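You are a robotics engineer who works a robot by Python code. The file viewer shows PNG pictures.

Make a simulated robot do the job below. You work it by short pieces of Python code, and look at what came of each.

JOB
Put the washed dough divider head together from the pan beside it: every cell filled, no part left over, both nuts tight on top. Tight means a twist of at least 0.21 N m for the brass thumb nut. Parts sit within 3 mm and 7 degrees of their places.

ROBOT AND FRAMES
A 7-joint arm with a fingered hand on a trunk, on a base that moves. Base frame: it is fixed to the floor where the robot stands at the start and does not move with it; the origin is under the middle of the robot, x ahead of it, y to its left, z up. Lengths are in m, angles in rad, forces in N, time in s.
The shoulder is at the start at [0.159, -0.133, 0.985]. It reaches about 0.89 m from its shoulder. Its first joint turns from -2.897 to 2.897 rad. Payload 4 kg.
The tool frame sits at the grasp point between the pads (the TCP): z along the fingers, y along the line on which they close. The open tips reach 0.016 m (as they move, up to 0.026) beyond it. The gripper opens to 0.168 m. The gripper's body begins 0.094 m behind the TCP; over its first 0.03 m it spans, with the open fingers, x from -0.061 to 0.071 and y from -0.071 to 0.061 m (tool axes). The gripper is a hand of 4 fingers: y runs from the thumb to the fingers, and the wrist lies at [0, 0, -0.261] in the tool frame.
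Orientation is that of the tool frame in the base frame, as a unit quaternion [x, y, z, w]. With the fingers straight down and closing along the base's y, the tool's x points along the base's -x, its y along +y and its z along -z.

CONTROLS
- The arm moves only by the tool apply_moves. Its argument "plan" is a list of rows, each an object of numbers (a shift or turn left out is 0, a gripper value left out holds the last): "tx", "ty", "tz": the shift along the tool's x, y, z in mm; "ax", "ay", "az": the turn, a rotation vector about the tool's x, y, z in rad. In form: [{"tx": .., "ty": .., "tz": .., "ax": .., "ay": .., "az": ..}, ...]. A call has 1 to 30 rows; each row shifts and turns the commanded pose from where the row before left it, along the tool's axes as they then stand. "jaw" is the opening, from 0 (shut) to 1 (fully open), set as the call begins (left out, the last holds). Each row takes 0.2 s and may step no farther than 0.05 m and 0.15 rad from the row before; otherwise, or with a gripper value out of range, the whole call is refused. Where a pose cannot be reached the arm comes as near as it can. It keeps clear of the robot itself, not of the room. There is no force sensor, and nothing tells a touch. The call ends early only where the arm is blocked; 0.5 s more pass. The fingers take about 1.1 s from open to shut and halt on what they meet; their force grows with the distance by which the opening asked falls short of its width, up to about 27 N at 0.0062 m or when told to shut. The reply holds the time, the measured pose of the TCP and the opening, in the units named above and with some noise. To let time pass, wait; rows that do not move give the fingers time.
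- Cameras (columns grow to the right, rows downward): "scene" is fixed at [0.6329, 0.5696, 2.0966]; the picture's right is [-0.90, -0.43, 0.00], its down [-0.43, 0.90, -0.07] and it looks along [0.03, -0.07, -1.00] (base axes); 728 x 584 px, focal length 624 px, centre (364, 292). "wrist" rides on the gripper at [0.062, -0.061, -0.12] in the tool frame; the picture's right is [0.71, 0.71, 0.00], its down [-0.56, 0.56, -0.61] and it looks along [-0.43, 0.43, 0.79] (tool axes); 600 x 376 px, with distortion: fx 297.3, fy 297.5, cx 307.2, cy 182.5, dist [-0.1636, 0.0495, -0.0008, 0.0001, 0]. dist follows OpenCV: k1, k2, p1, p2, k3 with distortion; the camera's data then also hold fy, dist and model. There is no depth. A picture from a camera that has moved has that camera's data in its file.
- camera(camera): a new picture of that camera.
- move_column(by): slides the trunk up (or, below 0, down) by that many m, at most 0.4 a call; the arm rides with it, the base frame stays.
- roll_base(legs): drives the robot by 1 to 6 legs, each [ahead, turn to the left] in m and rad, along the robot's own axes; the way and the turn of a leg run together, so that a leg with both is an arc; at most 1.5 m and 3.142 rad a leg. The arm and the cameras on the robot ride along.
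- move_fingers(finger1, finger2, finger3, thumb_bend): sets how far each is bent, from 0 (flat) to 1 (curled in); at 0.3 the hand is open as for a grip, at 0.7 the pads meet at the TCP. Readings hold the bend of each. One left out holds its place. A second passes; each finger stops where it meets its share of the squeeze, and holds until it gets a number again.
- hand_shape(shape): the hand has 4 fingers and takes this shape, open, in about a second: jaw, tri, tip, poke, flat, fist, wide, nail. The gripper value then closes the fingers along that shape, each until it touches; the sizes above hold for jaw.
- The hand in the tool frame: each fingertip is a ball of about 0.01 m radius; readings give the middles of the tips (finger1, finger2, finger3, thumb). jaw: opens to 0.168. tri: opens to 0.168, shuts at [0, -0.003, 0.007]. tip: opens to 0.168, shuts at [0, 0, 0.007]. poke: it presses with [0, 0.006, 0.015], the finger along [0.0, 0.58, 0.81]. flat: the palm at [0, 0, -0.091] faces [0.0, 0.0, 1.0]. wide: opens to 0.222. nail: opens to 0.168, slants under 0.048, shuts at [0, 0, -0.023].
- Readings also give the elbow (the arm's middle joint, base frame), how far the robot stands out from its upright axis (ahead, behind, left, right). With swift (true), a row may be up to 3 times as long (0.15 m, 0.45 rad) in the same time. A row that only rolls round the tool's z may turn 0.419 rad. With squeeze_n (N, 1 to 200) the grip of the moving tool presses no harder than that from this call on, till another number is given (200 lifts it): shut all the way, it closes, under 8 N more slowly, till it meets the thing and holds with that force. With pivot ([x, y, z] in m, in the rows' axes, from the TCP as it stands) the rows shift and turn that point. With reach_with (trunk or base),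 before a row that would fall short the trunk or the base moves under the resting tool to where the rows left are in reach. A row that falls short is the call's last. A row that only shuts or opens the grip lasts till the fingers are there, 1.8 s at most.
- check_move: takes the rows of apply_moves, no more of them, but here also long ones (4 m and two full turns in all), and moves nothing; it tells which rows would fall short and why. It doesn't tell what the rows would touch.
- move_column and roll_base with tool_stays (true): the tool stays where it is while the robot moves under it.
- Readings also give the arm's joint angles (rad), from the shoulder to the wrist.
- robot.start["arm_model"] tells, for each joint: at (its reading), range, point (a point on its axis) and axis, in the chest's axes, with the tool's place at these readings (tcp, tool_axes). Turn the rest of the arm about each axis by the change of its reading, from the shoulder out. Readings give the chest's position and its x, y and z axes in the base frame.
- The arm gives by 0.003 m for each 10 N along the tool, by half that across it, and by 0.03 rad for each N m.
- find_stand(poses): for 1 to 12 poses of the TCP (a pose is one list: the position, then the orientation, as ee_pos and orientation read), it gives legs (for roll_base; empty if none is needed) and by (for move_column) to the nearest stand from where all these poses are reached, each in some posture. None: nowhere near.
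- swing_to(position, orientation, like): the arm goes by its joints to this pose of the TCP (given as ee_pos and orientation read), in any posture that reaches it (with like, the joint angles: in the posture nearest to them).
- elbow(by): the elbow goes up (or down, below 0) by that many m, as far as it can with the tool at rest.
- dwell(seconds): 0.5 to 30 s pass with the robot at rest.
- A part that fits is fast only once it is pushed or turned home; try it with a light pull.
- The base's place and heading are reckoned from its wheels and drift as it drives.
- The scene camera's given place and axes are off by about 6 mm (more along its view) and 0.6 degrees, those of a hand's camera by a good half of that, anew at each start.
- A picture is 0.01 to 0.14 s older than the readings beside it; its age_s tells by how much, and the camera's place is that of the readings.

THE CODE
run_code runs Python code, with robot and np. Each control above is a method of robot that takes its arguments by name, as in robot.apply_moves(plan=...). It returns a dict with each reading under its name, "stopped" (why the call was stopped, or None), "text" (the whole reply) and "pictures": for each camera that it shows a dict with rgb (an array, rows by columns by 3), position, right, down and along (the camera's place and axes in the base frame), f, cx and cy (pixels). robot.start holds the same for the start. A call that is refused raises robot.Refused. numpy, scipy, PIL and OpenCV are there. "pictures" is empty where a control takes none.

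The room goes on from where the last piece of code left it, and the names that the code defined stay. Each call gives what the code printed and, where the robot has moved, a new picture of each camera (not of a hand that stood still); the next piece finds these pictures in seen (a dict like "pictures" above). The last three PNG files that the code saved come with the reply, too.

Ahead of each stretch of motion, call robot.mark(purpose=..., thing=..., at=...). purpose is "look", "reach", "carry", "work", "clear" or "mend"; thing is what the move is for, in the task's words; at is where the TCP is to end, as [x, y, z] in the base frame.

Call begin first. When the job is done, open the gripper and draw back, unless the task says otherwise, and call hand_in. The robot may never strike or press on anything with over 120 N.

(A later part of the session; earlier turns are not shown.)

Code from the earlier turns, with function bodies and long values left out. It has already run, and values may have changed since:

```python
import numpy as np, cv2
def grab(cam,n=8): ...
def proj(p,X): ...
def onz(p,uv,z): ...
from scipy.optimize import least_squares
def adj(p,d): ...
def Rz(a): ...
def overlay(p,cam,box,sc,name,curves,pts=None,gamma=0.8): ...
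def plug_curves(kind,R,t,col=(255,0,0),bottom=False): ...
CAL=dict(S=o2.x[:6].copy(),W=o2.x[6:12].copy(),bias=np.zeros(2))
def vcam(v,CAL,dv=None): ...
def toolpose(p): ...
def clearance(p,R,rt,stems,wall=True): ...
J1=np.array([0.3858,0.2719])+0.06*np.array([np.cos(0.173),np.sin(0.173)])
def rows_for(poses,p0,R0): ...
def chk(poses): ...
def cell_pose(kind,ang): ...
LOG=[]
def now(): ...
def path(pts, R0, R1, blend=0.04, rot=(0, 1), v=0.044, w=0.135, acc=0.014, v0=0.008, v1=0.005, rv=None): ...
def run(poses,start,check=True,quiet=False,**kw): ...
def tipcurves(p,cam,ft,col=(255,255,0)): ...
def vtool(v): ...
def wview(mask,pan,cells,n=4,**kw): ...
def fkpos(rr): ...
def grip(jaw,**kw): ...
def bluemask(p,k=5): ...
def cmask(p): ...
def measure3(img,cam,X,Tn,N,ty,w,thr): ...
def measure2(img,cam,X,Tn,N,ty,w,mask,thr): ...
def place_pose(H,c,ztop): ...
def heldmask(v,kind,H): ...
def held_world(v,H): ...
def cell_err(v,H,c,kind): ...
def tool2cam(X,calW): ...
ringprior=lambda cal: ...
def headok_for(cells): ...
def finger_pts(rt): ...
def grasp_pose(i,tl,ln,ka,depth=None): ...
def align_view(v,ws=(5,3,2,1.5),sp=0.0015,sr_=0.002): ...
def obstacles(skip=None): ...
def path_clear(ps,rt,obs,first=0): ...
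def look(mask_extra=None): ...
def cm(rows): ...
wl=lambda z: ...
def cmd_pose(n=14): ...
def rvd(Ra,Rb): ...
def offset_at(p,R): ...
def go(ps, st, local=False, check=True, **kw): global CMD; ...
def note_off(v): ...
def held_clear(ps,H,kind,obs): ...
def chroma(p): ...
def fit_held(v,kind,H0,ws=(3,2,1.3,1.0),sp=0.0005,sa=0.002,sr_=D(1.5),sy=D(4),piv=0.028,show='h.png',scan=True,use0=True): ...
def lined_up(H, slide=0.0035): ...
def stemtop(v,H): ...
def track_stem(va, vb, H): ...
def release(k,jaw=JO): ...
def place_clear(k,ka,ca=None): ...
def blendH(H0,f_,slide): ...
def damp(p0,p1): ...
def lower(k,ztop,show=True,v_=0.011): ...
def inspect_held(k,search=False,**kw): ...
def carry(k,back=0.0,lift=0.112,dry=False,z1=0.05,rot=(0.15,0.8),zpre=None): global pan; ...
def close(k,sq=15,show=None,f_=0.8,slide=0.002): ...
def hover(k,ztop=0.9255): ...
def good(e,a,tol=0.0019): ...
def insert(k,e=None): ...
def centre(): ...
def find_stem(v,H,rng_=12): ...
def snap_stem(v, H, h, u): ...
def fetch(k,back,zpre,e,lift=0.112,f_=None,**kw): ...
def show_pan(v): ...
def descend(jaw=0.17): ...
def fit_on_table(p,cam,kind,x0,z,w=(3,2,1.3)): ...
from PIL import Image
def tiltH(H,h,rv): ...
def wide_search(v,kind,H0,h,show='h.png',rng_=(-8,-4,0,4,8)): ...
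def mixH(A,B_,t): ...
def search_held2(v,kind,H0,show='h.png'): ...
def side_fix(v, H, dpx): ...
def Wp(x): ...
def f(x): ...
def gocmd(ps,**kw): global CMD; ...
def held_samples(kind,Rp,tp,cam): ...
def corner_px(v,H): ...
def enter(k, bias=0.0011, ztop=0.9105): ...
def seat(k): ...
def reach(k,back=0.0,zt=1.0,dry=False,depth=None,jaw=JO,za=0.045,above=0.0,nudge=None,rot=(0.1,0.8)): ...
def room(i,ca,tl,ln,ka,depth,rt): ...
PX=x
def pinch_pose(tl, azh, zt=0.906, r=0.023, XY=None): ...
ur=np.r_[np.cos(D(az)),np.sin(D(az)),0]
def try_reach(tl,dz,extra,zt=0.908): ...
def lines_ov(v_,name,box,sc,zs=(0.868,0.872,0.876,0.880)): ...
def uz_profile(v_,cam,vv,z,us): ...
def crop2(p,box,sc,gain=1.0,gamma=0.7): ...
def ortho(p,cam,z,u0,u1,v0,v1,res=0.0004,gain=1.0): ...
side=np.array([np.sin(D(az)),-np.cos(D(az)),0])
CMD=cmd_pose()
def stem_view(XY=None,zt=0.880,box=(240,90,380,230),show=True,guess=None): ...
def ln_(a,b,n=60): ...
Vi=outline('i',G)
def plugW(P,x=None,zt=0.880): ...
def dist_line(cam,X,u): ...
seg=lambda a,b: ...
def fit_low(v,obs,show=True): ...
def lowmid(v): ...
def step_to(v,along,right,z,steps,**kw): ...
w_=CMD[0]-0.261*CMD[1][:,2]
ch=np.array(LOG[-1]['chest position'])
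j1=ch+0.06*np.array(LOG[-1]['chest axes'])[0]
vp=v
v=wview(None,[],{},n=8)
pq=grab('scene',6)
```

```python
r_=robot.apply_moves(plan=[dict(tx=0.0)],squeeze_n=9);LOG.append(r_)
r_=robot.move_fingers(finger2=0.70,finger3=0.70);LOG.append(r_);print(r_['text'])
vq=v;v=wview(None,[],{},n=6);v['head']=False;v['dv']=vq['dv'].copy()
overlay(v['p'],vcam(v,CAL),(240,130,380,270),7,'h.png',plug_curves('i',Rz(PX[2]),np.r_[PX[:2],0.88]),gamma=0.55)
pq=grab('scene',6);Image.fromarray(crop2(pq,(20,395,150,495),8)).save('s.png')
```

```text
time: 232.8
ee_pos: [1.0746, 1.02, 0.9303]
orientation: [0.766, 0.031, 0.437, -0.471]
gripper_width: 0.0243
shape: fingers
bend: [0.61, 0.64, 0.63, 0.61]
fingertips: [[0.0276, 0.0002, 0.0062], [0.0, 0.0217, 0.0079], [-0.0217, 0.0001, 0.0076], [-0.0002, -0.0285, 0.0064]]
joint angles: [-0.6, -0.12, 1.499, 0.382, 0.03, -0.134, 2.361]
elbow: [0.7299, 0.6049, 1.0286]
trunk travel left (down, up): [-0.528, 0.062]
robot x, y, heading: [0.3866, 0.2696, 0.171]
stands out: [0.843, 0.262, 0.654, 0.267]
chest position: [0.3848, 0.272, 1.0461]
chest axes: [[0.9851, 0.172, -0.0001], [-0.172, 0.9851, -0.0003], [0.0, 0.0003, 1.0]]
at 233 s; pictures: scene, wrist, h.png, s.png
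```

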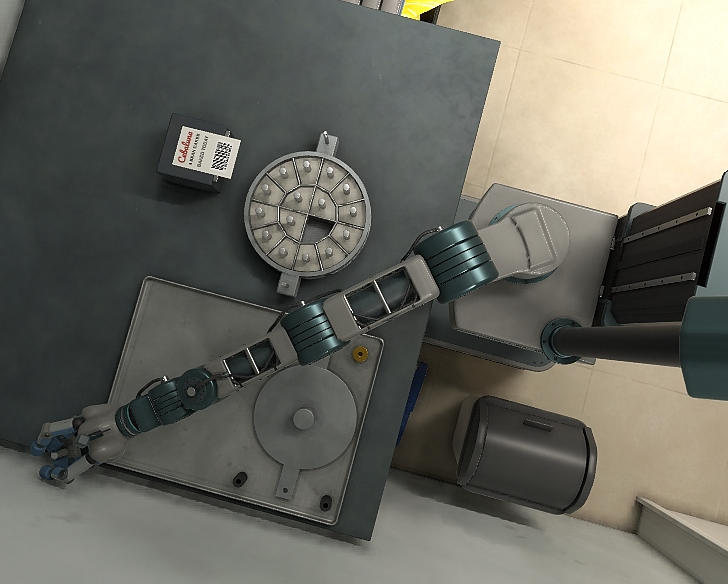

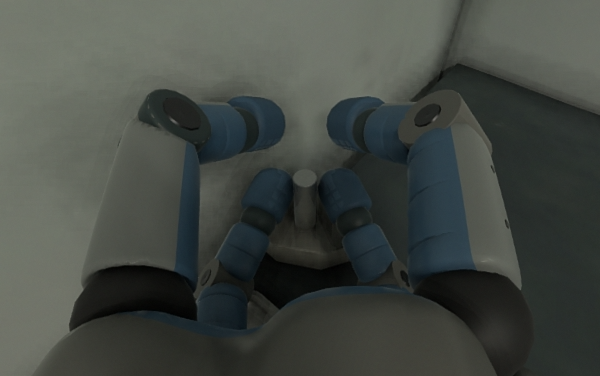

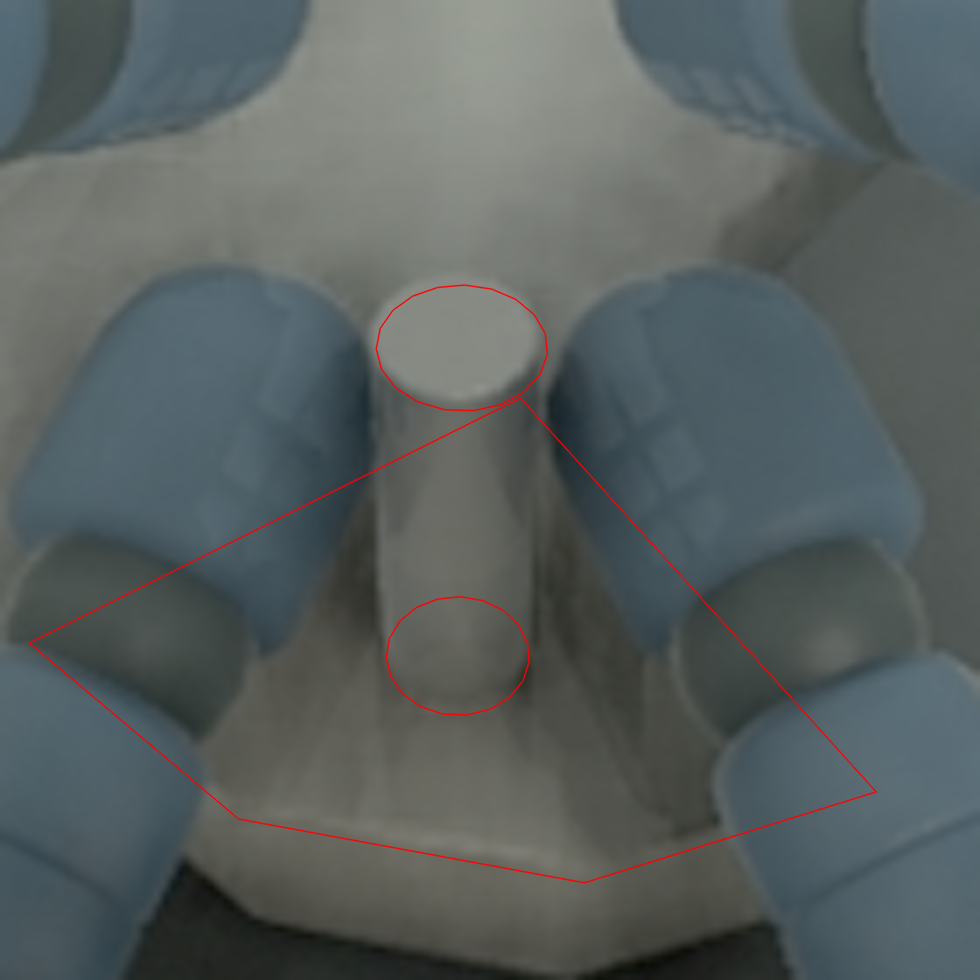

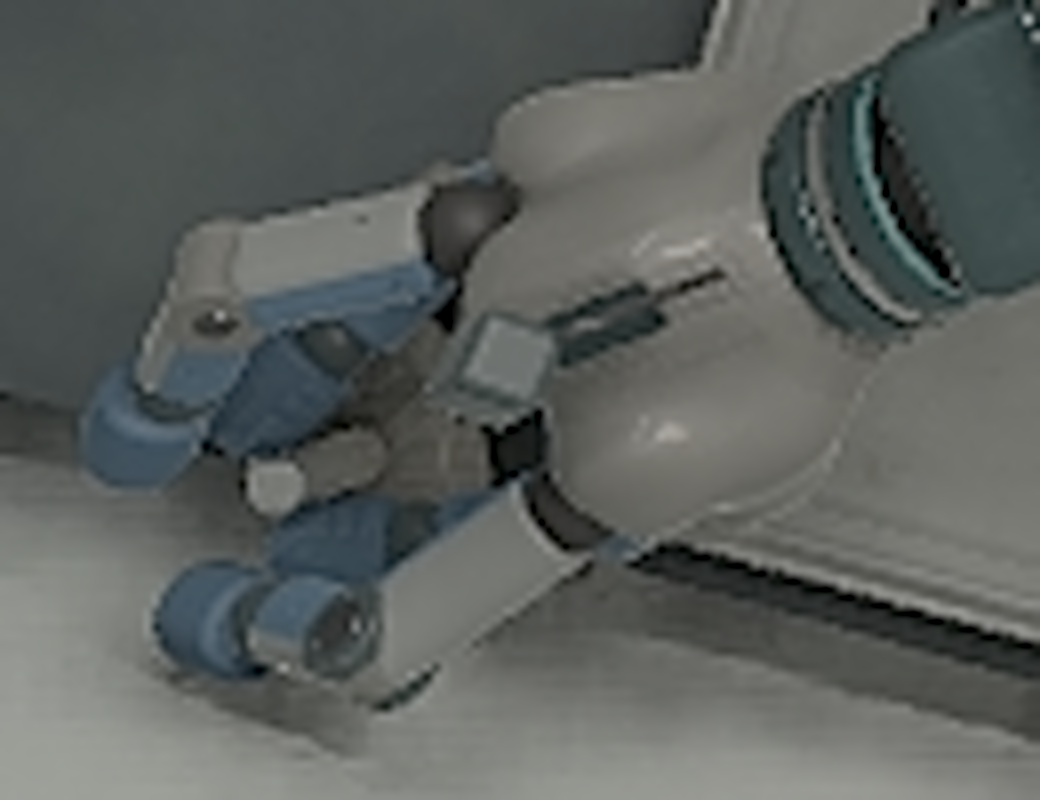

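```python
vg=v;C0=(CMD[0].copy(),CMD[1].copy());pt,Rt=vtool(v);Hs=(Rt.T@Rz(PX[2]),Rt.T@(np.r_[PX[:2],0.88]+ur*0.001-pt))
DSET=0.69;XS=np.r_[J1,0]+ur*DSET
robot.mark(purpose='mend',thing='inner plug',at=(C0[0]-ur*(0.9697-DSET)+[0,0,0.004]).round(4).tolist())
ps=[(C0[0]+[0,0,z]-ur*b+side*s_,C0[1]) for z,b,s_ in ((0.002,0.0005,0.0003),(0.007,0.002,0.001),(0.014,0.005,0.002),(0.021,0.009,0.002),(0.024,0.013,0.002))]
gocmd(ps);print(LOG[-1]['fingertips'])
v=wview(None,[],{},n=6);v['head']=False;v['dv']=vg['dv'].copy();Rp,tp=held_world(v,Hs)
overlay(v['p'],vcam(v,CAL),(240,130,380,270),7,'h.png',plug_curves('i',Rp,tp),gamma=0.55)
```

```text
rows 5 t 234.3 stopped None ee-cmd [0.7 0.5 0.1] w 0.0243 q [-0.45, -0.321, 1.311, 0.661, 0.08, -0.227, 2.386] chest z 1.0461 
[[0.0276, 0.0002, 0.0062], [-0.0004, 0.0172, 0.0086], [-0.0189, -0.0001, 0.009], [-0.0002, -0.0285, 0.0064]]
at 234 s; pictures: scene, wrist, h.png
```

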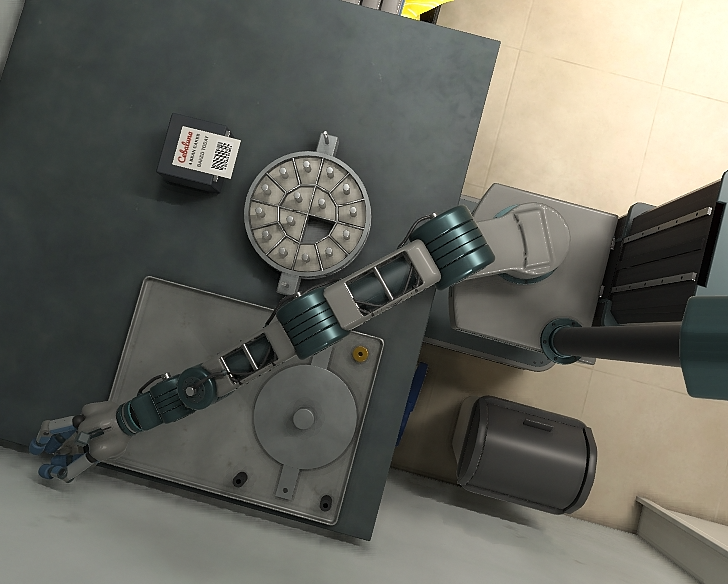

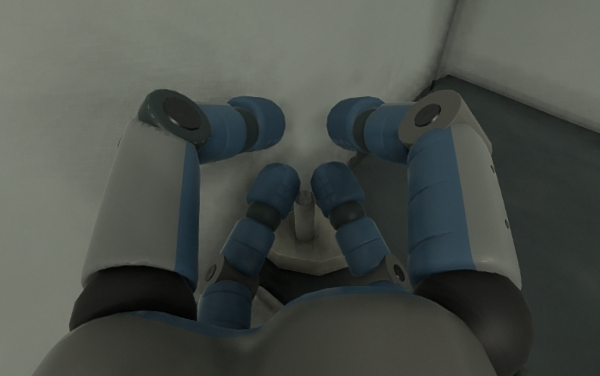

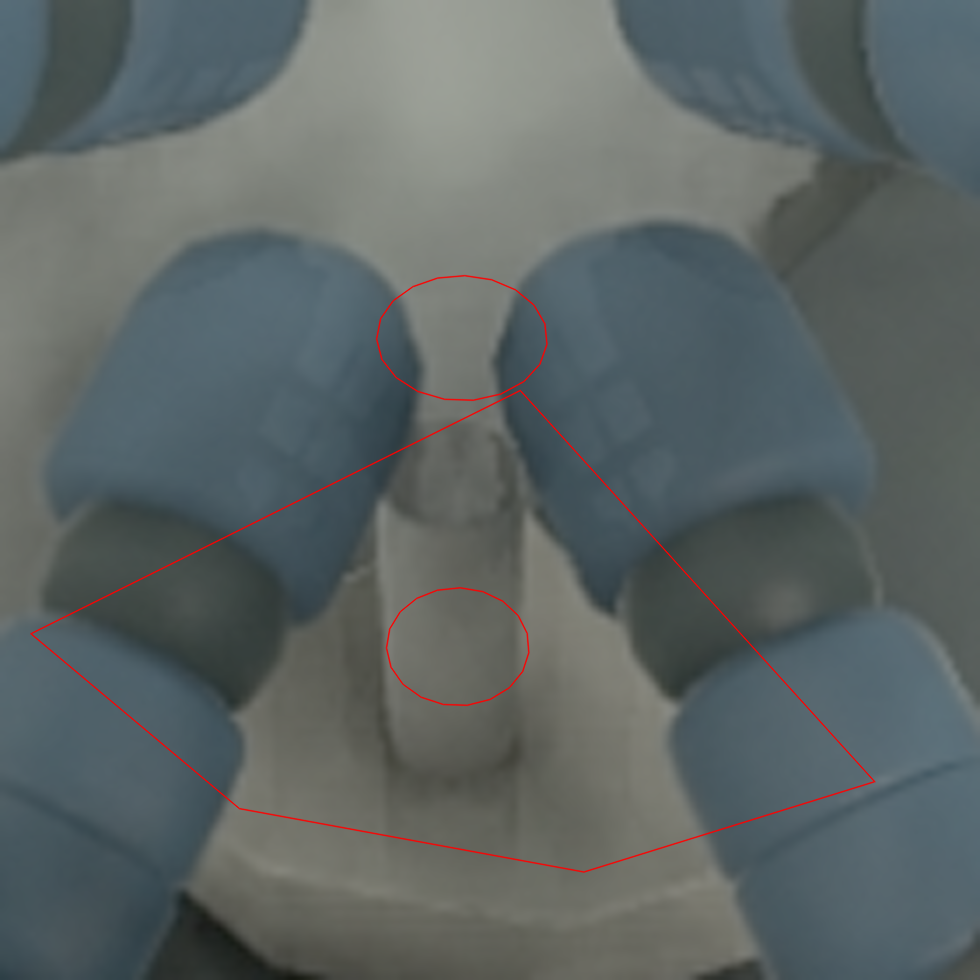

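```python
pq=grab('scene',8);camq=adj(pq,CAL['S'])
overlay(pq,camq,(20,395,150,495),8,'s.png',plug_curves('i',Rz(PX[2]),np.r_[PX[:2],0.88]),gamma=0.7)
overlay(v['p'],vcam(v,CAL),(230,150,390,300),6,'h.png',plug_curves('i',Rz(PX[2]),np.r_[PX[:2],0.88]),gamma=0.55)
cam=vcam(v,CAL)
for nm,u,z in (('top',(240+452/7,130+472/7),0.92),('base front',(240+455/7,130+772/7),0.88)):
    X=onz(cam,u,z);print(nm,(np.array([ur,side])@(X-np.r_[PX[:2],z])*1e3).round(1))
print([ (l['time'],l['gripper_width'],l['bend']) for l in LOG[-3:]])
```

```text
Traceback (most recent call last):
  File "code133", line 7, in <module>
    X=onz(cam,u,z);print(nm,(np.array([ur,side])@(X-np.r_[PX[:2],z])*1e3).round(1))
                             ~~~~~~~~~~~~~~~~~~~^^~~~~~~~~~~~~~~~~~~
ValueError: matmul: Input operand 1 has a mismatch in its core dimension 0, with gufunc signature (n?,k),(k,m?)->(n?,m?) (size 1 is different from 3)
at 234 s; pictures: s.png, h.png
```

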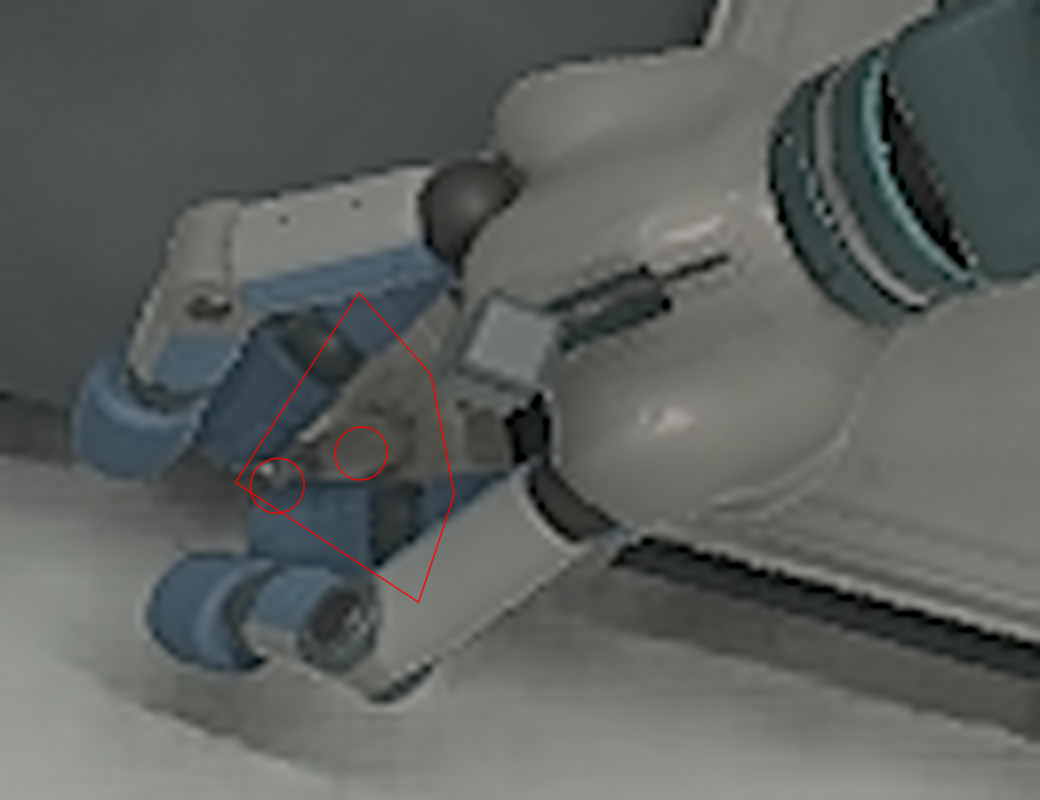

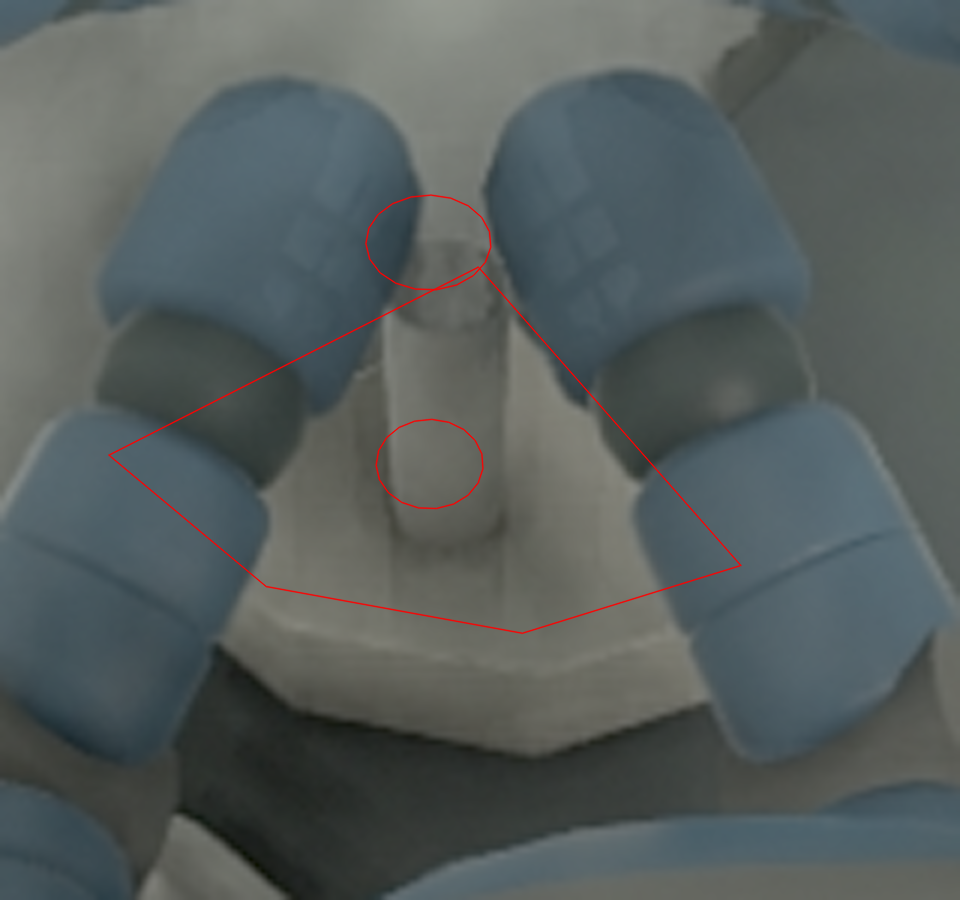

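```python
cam=vcam(v,CAL)
for nm,u,z in (('top',(240+452/7,130+472/7),0.92),('base front',(240+455/7,130+772/7),0.88)):
    X=np.ravel(onz(cam,u,z));print(nm,(np.array([ur,side])@(X-np.r_[PX[:2],z])*1e3).round(1))
x0=PX+np.r_[(-ur*0.0075+side*0.001)[:2],0]
overlay(pq,camq,(20,395,150,495),8,'s.png',plug_curves('i',Rz(x0[2]),np.r_[x0[:2],0.88]),gamma=0.7)
# the plug against the hand, from the wrist picture
def fit_plug_view(v,x0,obs,zt=0.88):
    cam=vcam(v,CAL)
    def f(y):
        r=[];W=lambda P:plugW(P,y[:3],zt+y[3])
        for k,u in obs:
            u=np.array(u,float)
            if k=='top': r+=list((proj(cam,W([0,0,0.04]))[0]-u)/0.4)
            if k=='base': r+=list((proj(cam,W([0,0,0])-ur*0.0063)[0]-u)/0.6)
            if k=='vt': r+=list((proj(cam,W(Vi[3]))[0]-u)/[1.0,0.5])
            if k=='vb': r+=list((proj(cam,W(Vi[3]-[0,0,0.0195]))[0]-u)/[1.0,0.5])
            if k=='vt2': r+=list((proj(cam,W(Vi[2]))[0]-u)/[1.0,0.5])
            if k=='vb2': r+=list((proj(cam,W(Vi[2]-[0,0,0.0195]))[0]-u)/[1.0,0.5])
        return np.r_[r,y[3]/0.001]
    o_=least_squares(f,np.r_[x0,0],x_scale=[1e-3,1e-3,.02,1e-3]);print(o_.fun.round(1),'dz',o_.x[3].round(4));return o_.x
c6=lambda x,y:(230+x/6,150+y/6)
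y=fit_plug_view(v,x0,[('top',(240+452/7,130+472/7)),('base',c6(450,548)),('vt',c6(545,675)),('vb',c6(540,757)),('vt2',c6(278,622)),('vb2',c6(298,708))])
print((np.array([ur,side])[:,:2]@(y[:2]-PX[:2])*1e3).round(1),np.degrees(y[2]),'low mid',(np.array([ur,side])@(lowmid(v)-np.r_[y[:2],0])*1e3).round(1),lowmid(v)[2]-y[3])
overlay(v['p'],cam,(230,150,390,300),6,'h.png',plug_curves('i',Rz(y[2]),np.r_[y[:2],0.88+y[3]]),gamma=0.55)
```

```text
top [-5.6  1.9]
base front [-10.7   2.4]
[ 1.  -0.7 -0.6  0.2 -0.6  0.8 -1.1 -1.1  0.6  1.7 -0.9 -0.7 -0.3] dz -0.0003
[-5.1  2.2] 217.6031141137887 low mid [-5.5  0.8] 0.9331860704138504
at 234 s; pictures: s.png, h.png
```

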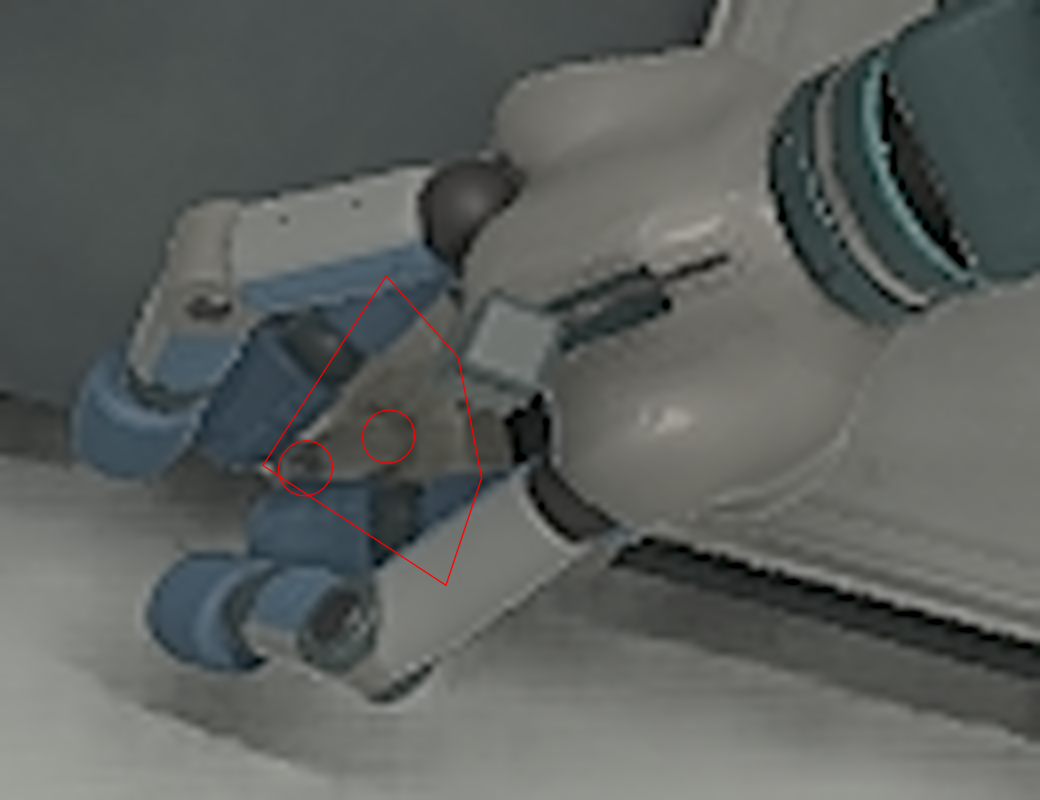

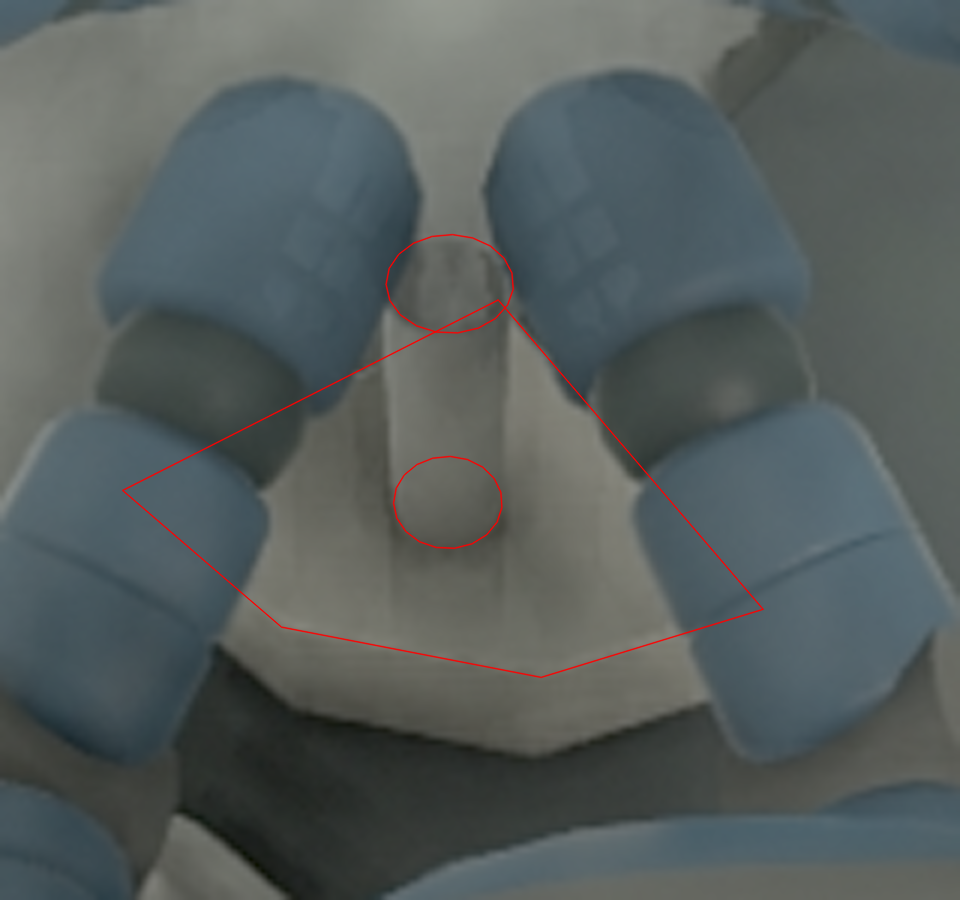

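```python
PX=y[:3].copy()
tgt=np.r_[PX[:2],0.9057]+ur*0.0022+side*0.0003;d=tgt-lowmid(v);print((np.array([ur,side,[0,0,1]])@d*1e3).round(1))
dh=np.r_[d[:2],0];ps=[(CMD[0]+dh*a+[0,0,d[2]*b],CMD[1]) for a,b in ((0.2,0.0),(0.5,0.08),(0.8,0.3),(1,0.58),(1,0.82),(1,0.95),(1,1))]
print(robot.check_move(plan=rows_for(ps,*CMD))['text'][:80])
robot.mark(purpose='mend',thing='inner plug',at=ps[-1][0].round(4).tolist())
gocmd(ps,jaw=0.223,squeeze_n=27);print(LOG[-1]['shape'],LOG[-1]['fingertips'])
vp=v;v=wview(None,[],{},n=6);v['head']=False;v['dv']=vp['dv'].copy();print((np.array([ur,side])@(lowmid(v)-np.r_[PX[:2],0])*1e3).round(1),lowmid(v)[2])
overlay(v['p'],vcam(v,CAL),(240,130,380,270),7,'h.png',plug_curves('i',Rz(PX[2]),np.r_[PX[:2],0.88]),gamma=0.55)
pq=grab('scene',6);Image.fromarray(crop2(pq,(20,395,150,495),8)).save('s.png')
```

```text
[  7.7  -0.5 -27.2]
every row is in reach
fingertips at the last pose, as now bent (base frame): [[1
rows 7 t 236.1 stopped None ee-cmd [ 0.9 -1.6  0. ] w 0.0361 q [-0.531, -0.211, 1.442, 0.508, 0.052, -0.202, 2.372] chest z 1.0461 
jaw [[0.0276, 0.0002, 0.0062], [0.0004, 0.0282, 0.0078], [-0.0278, 0.0004, 0.0074], [-0.0002, -0.0285, 0.0064]]
[ 2.5 -0.7] 0.9040873727171868
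at 236 s; pictures: scene, wrist, h.png, s.png
```

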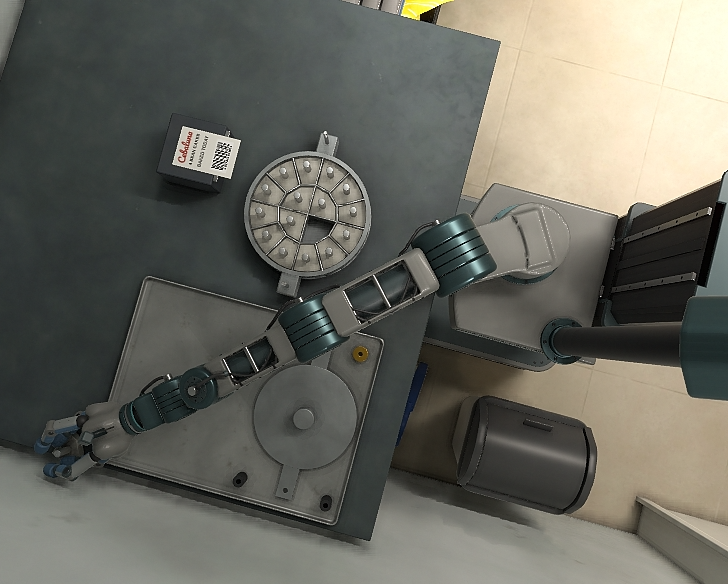

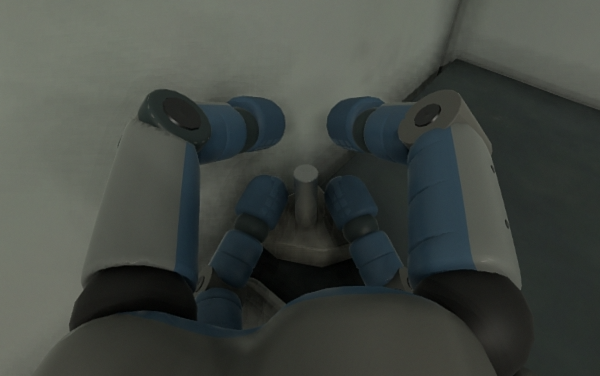

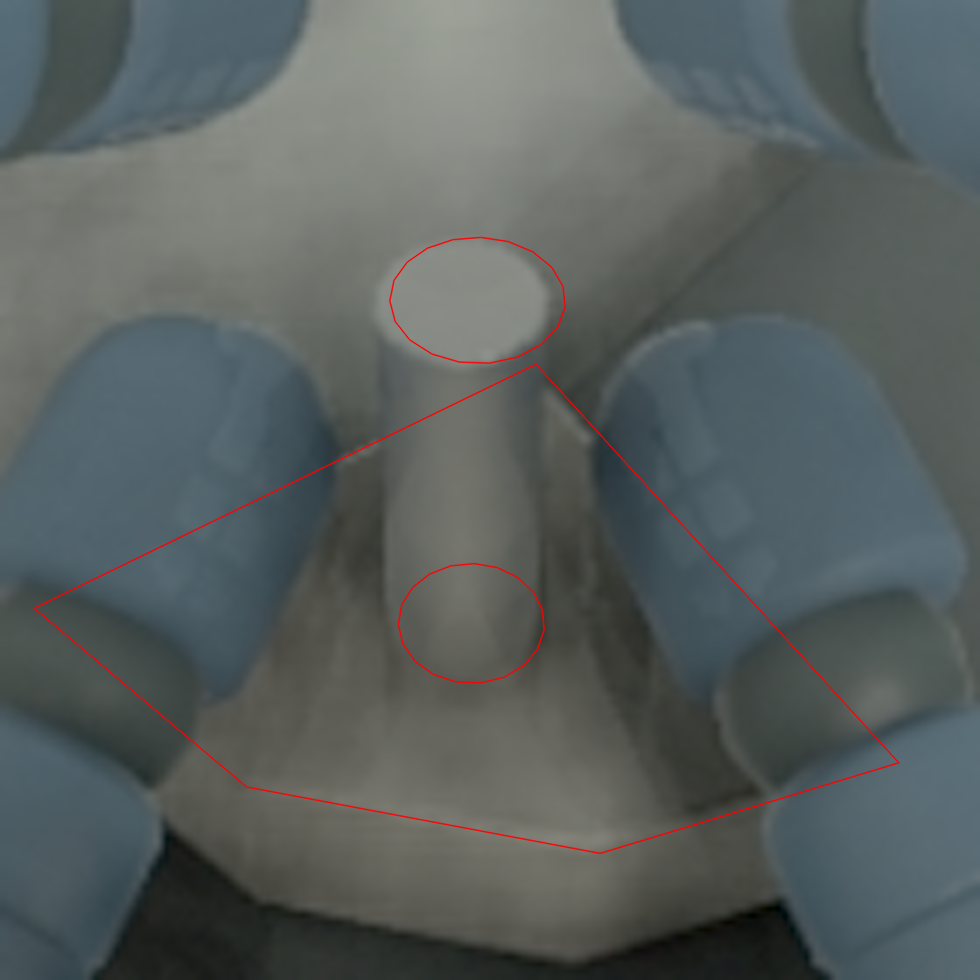

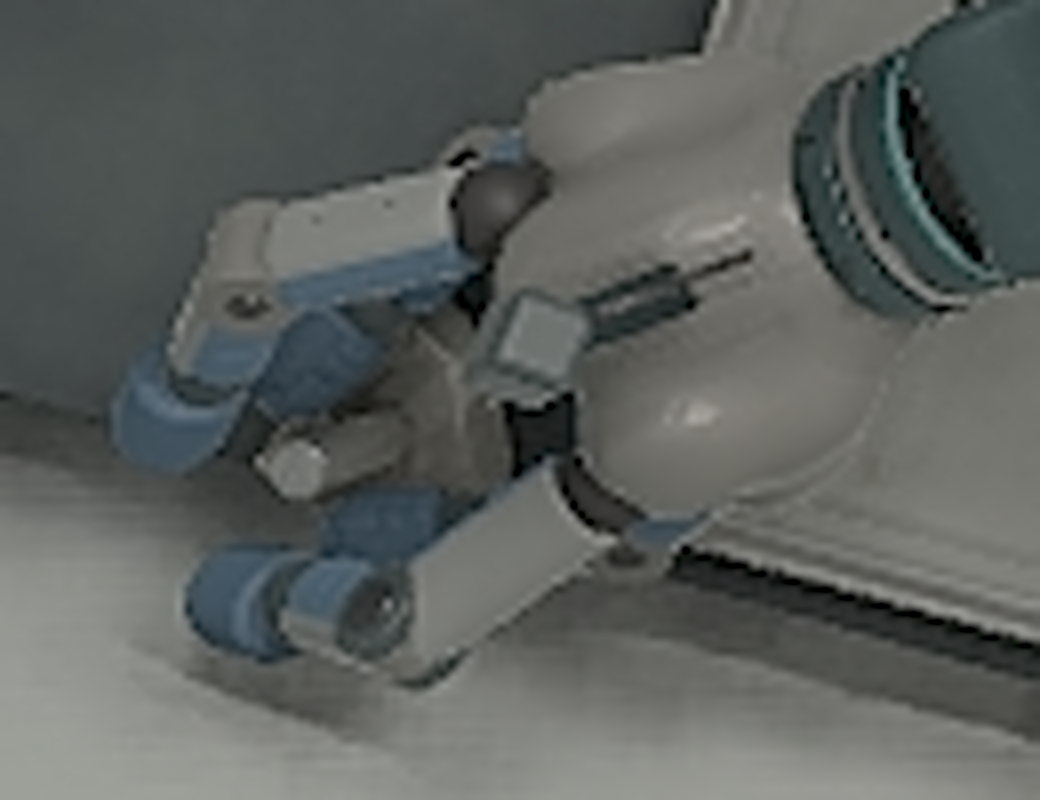

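```python
r_=robot.move_fingers(finger2=0.78,finger3=0.78);LOG.append(r_);print(r_['time'],r_['bend'],r_['fingertips'])
r_=robot.dwell(seconds=0.5);LOG.append(r_);print(r_['time'],r_['bend'],r_['fingertips'])
vq=v;v=wview(None,[],{},n=6);v['head']=False;v['dv']=vq['dv'].copy()
overlay(v['p'],vcam(v,CAL),(240,130,380,270),7,'h.png',plug_curves('i',Rz(PX[2]),np.r_[PX[:2],0.88]),gamma=0.55)
```

```text
237.1 [0.61, 0.66, 0.66, 0.61] [[0.0276, 0.0002, 0.0062], [-0.0002, 0.0177, 0.0052], [-0.0189, 0.0001, 0.005], [-0.0002, -0.0285, 0.0064]]
237.6 [0.61, 0.66, 0.66, 0.61] [[0.0276, 0.0002, 0.0062], [-0.0002, 0.0177, 0.0052], [-0.0189, 0.0001, 0.005], [-0.0002, -0.0285, 0.0064]]
at 238 s; pictures: scene, wrist, h.png
```

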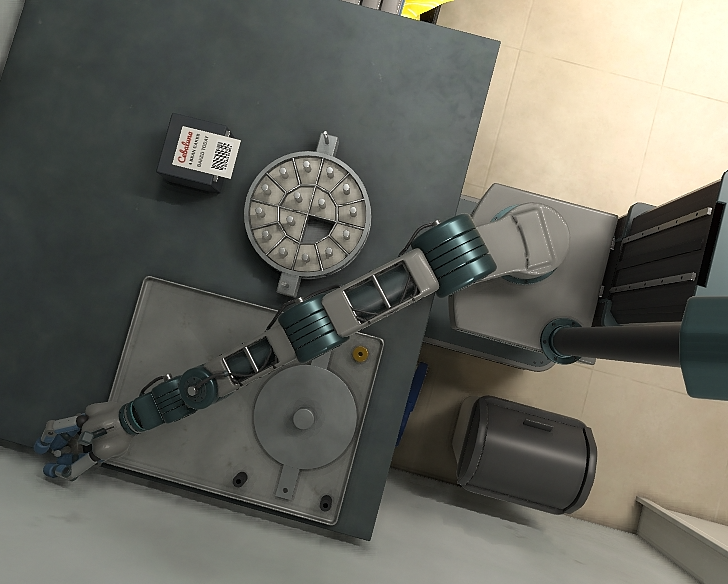

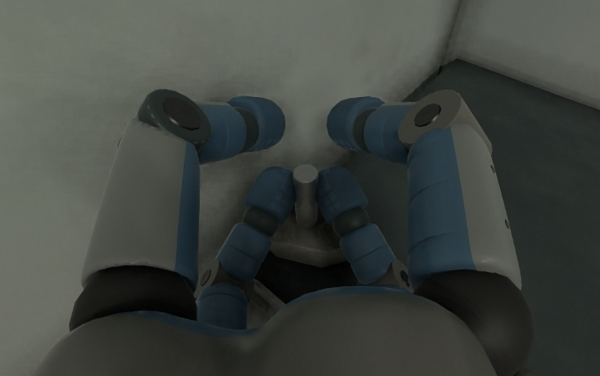

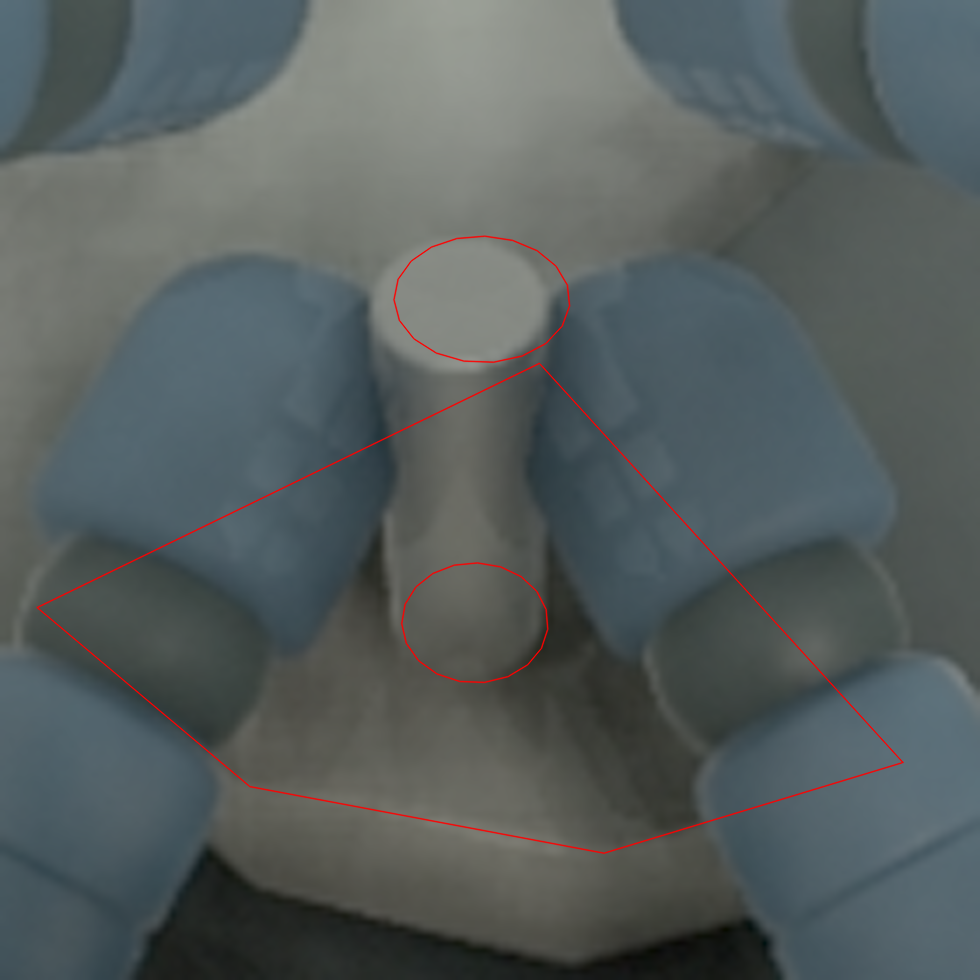

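```python
vg=v;C0=(CMD[0].copy(),CMD[1].copy());pt,Rt=vtool(v);Hs=(Rt.T@Rz(PX[2]),Rt.T@(np.r_[PX[:2],0.88]-side*0.001-pt))
d0=np.linalg.norm(PX[:2]-J1)
robot.mark(purpose='mend',thing='inner plug',at=(C0[0]-ur*(d0-DSET)+[0,0,0.004]).round(4).tolist())
ps=[(C0[0]+[0,0,z]-ur*b+side*s_,C0[1]) for z,b,s_ in ((0.002,0.0003,0.0),(0.007,0.001,0.0005),(0.014,0.003,0.001),(0.021,0.006,0.001),(0.024,0.009,0.001))]
gocmd(ps);print(LOG[-1]['fingertips'])
v=wview(None,[],{},n=6);v['head']=False;v['dv']=vg['dv'].copy();Rp,tp=held_world(v,Hs)
overlay(v['p'],vcam(v,CAL),(240,130,380,270),7,'h.png',plug_curves('i',Rp,tp),gamma=0.55)
```

```text
rows 5 t 238.9 stopped None ee-cmd [-0.2 -0.5  0.8] w 0.0248 q [-0.449, -0.323, 1.306, 0.682, 0.082, -0.239, 2.386] chest z 1.0461 
[[0.0276, 0.0002, 0.0062], [-0.0002, 0.0177, 0.0052], [-0.0189, 0.0001, 0.005], [-0.0002, -0.0285, 0.0064]]
at 239 s; pictures: scene, wrist, h.png
```

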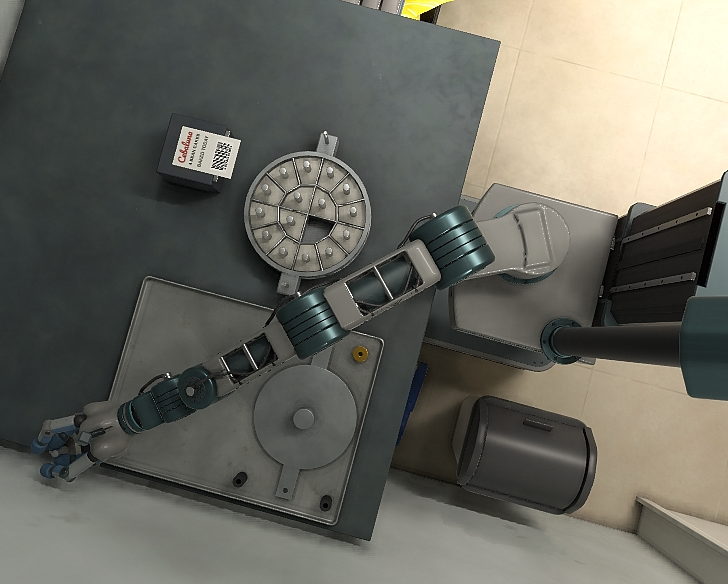

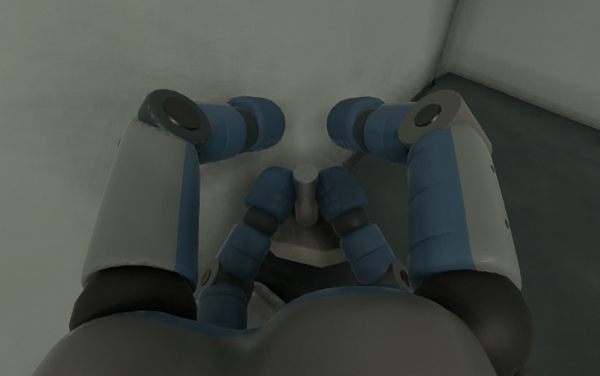

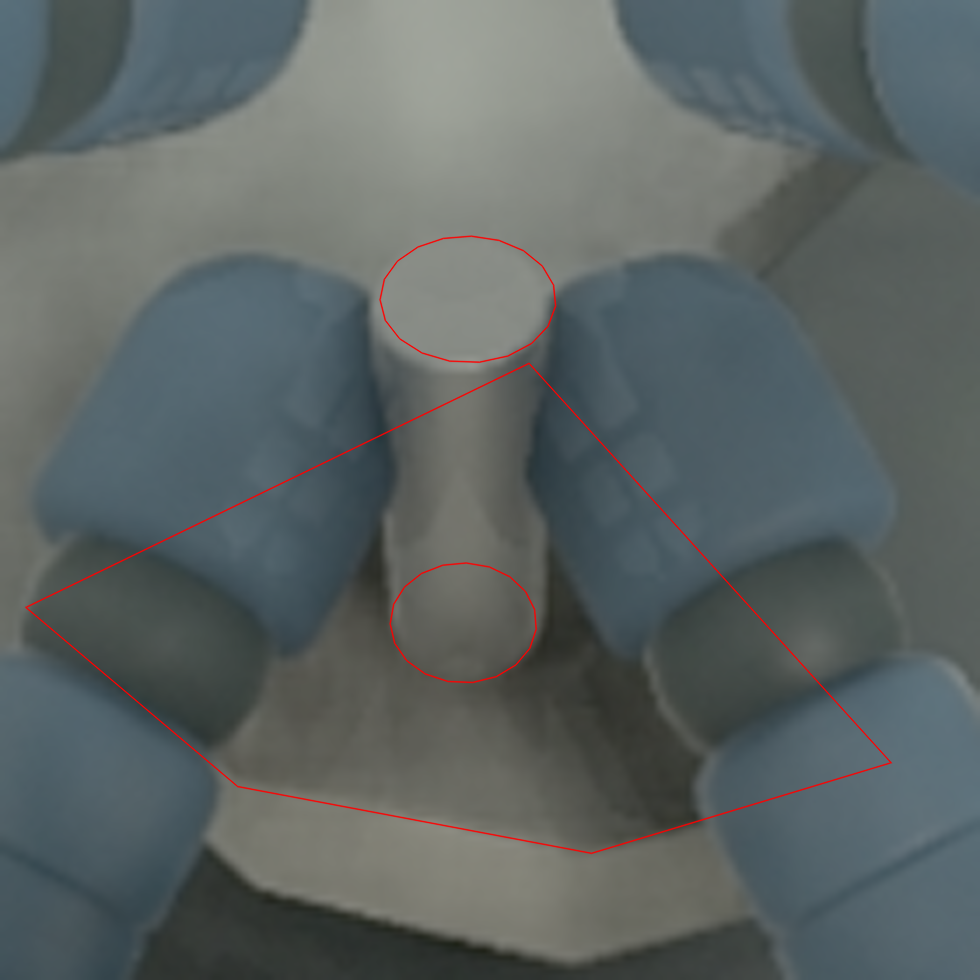

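```python
Rp,tp=held_world(v,Hs);d1=np.linalg.norm(tp[:2]-J1);print(tp,d1)
end=CMD[0]-ur*(d1-DSET)+[0,0,-0.014]
ps=path([CMD[0],CMD[0]-ur*(d1-DSET-0.02)+[0,0,0.002],end],CMD[1],CMD[1],blend=0.03,v=0.036,acc=0.007,v0=0.003,v1=0.003)
print(len(ps),robot.check_move(plan=rows_for(ps,*CMD))['text'][:60],path_clear(ps,0.028,obstacles()))
gocmd(ps);print(LOG[-1]['fingertips'],LOG[-1]['elbow'])
v=wview(None,[],{},n=6);v['head']=False;v['dv']=vg['dv']*0.5;Rp,tp=held_world(v,Hs);print(tp)
overlay(v['p'],vcam(v,CAL),(240,130,380,270),7,'h.png',plug_curves('i',Rp,tp),gamma=0.55)
```

```text
[1.0674 1.0056 0.9059] 0.9544048772076762
12 every row is in reach
fingertips at the last pose, as now be [0.049  0.0132 0.8942]
rows 12 t 241.8 stopped None ee-cmd [-1.9 -0.8 -1. ] w 0.0248 q [0.281, -1.491, 0.787, 1.895, 0.74, -0.761, 3.014] chest z 1.0459 
[[0.0276, 0.0002, 0.0062], [-0.0002, 0.0177, 0.0052], [-0.0189, 0.0001, 0.005], [-0.0002, -0.0285, 0.0064]] [0.6507, 0.4714, 1.2075]
[0.8939 0.8049 0.894 ]
at 242 s; pictures: scene, wrist, h.png
```

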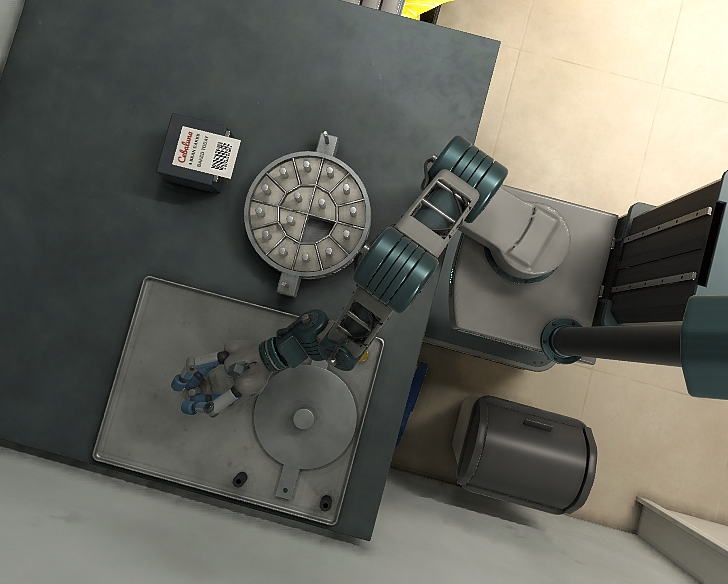

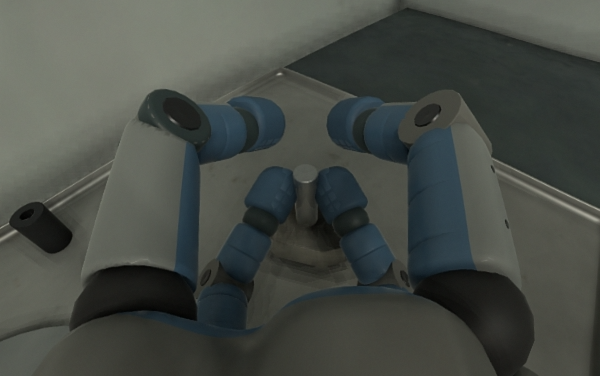

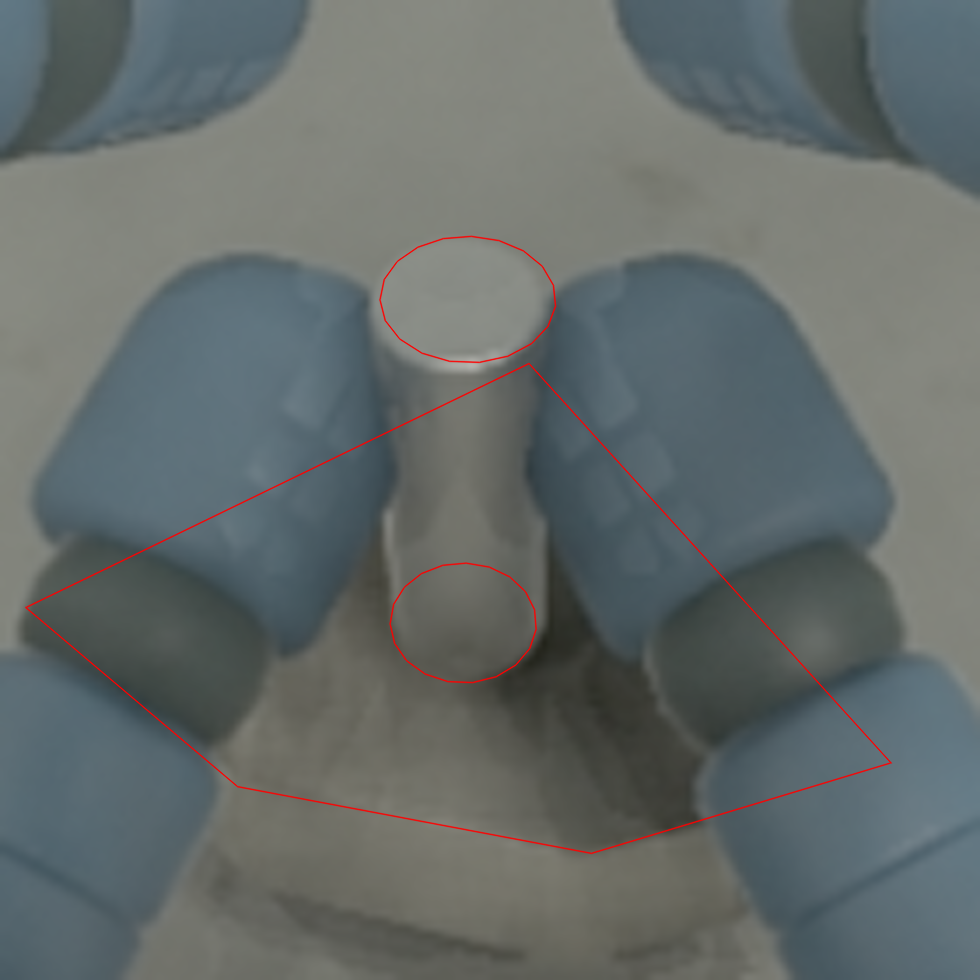

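```python
ps=[(CMD[0]-[0,0,z],CMD[1]) for z in (0.003,0.0065,0.009,0.0102)]
print(robot.check_move(plan=rows_for(ps,*CMD))['text'][:200])
gocmd(ps)
v2=wview(None,[],{},n=4);v2['head']=False;v2['dv']=v['dv'].copy();Rp,tp=held_world(v2,Hs);print(tp,track_stem(v,v2,Hs))
robot.mark(purpose='mend',thing='inner plug',at=(CMD[0]+[0,0,0.06]).round(4).tolist())
grip(0.223,squeeze_n=15)
v=wview(None,[],{},n=6);v['head']=False;v['dv']=v2['dv'].copy()
overlay(v['p'],vcam(v,CAL),(240,130,380,270),7,'h.png',plug_curves('i',Rp,tp),gamma=0.55)
```

```text
every row is in reach
fingertips at the last pose, as now bent (base frame): [[0.917, 0.801, 0.945], [0.907, 0.8, 0.914], [0.887, 0.817, 0.913], [0.887, 0.827, 0.945]]
rows 4 t 242.7 stopped None ee-cmd [1.3 0.4 1.8] w 0.0248 q [0.314, -1.518, 0.827, 1.854, 0.733, -0.763, 3.007] chest z 1.0446 
[0.8957 0.8067 0.8856] [0.2445 0.    ]
t 243.4 w 0.0353 tips [[0.0286, -0.0003, 0.0062], [0.0009, 0.021, 0.0048], [-0.0214, 0.0, 0.0056], [0.0005, -0.0288, 0.0076]] bend [0.61, 0.65, 0.65, 0.61] None
at 243 s; pictures: scene, wrist, h.png
```

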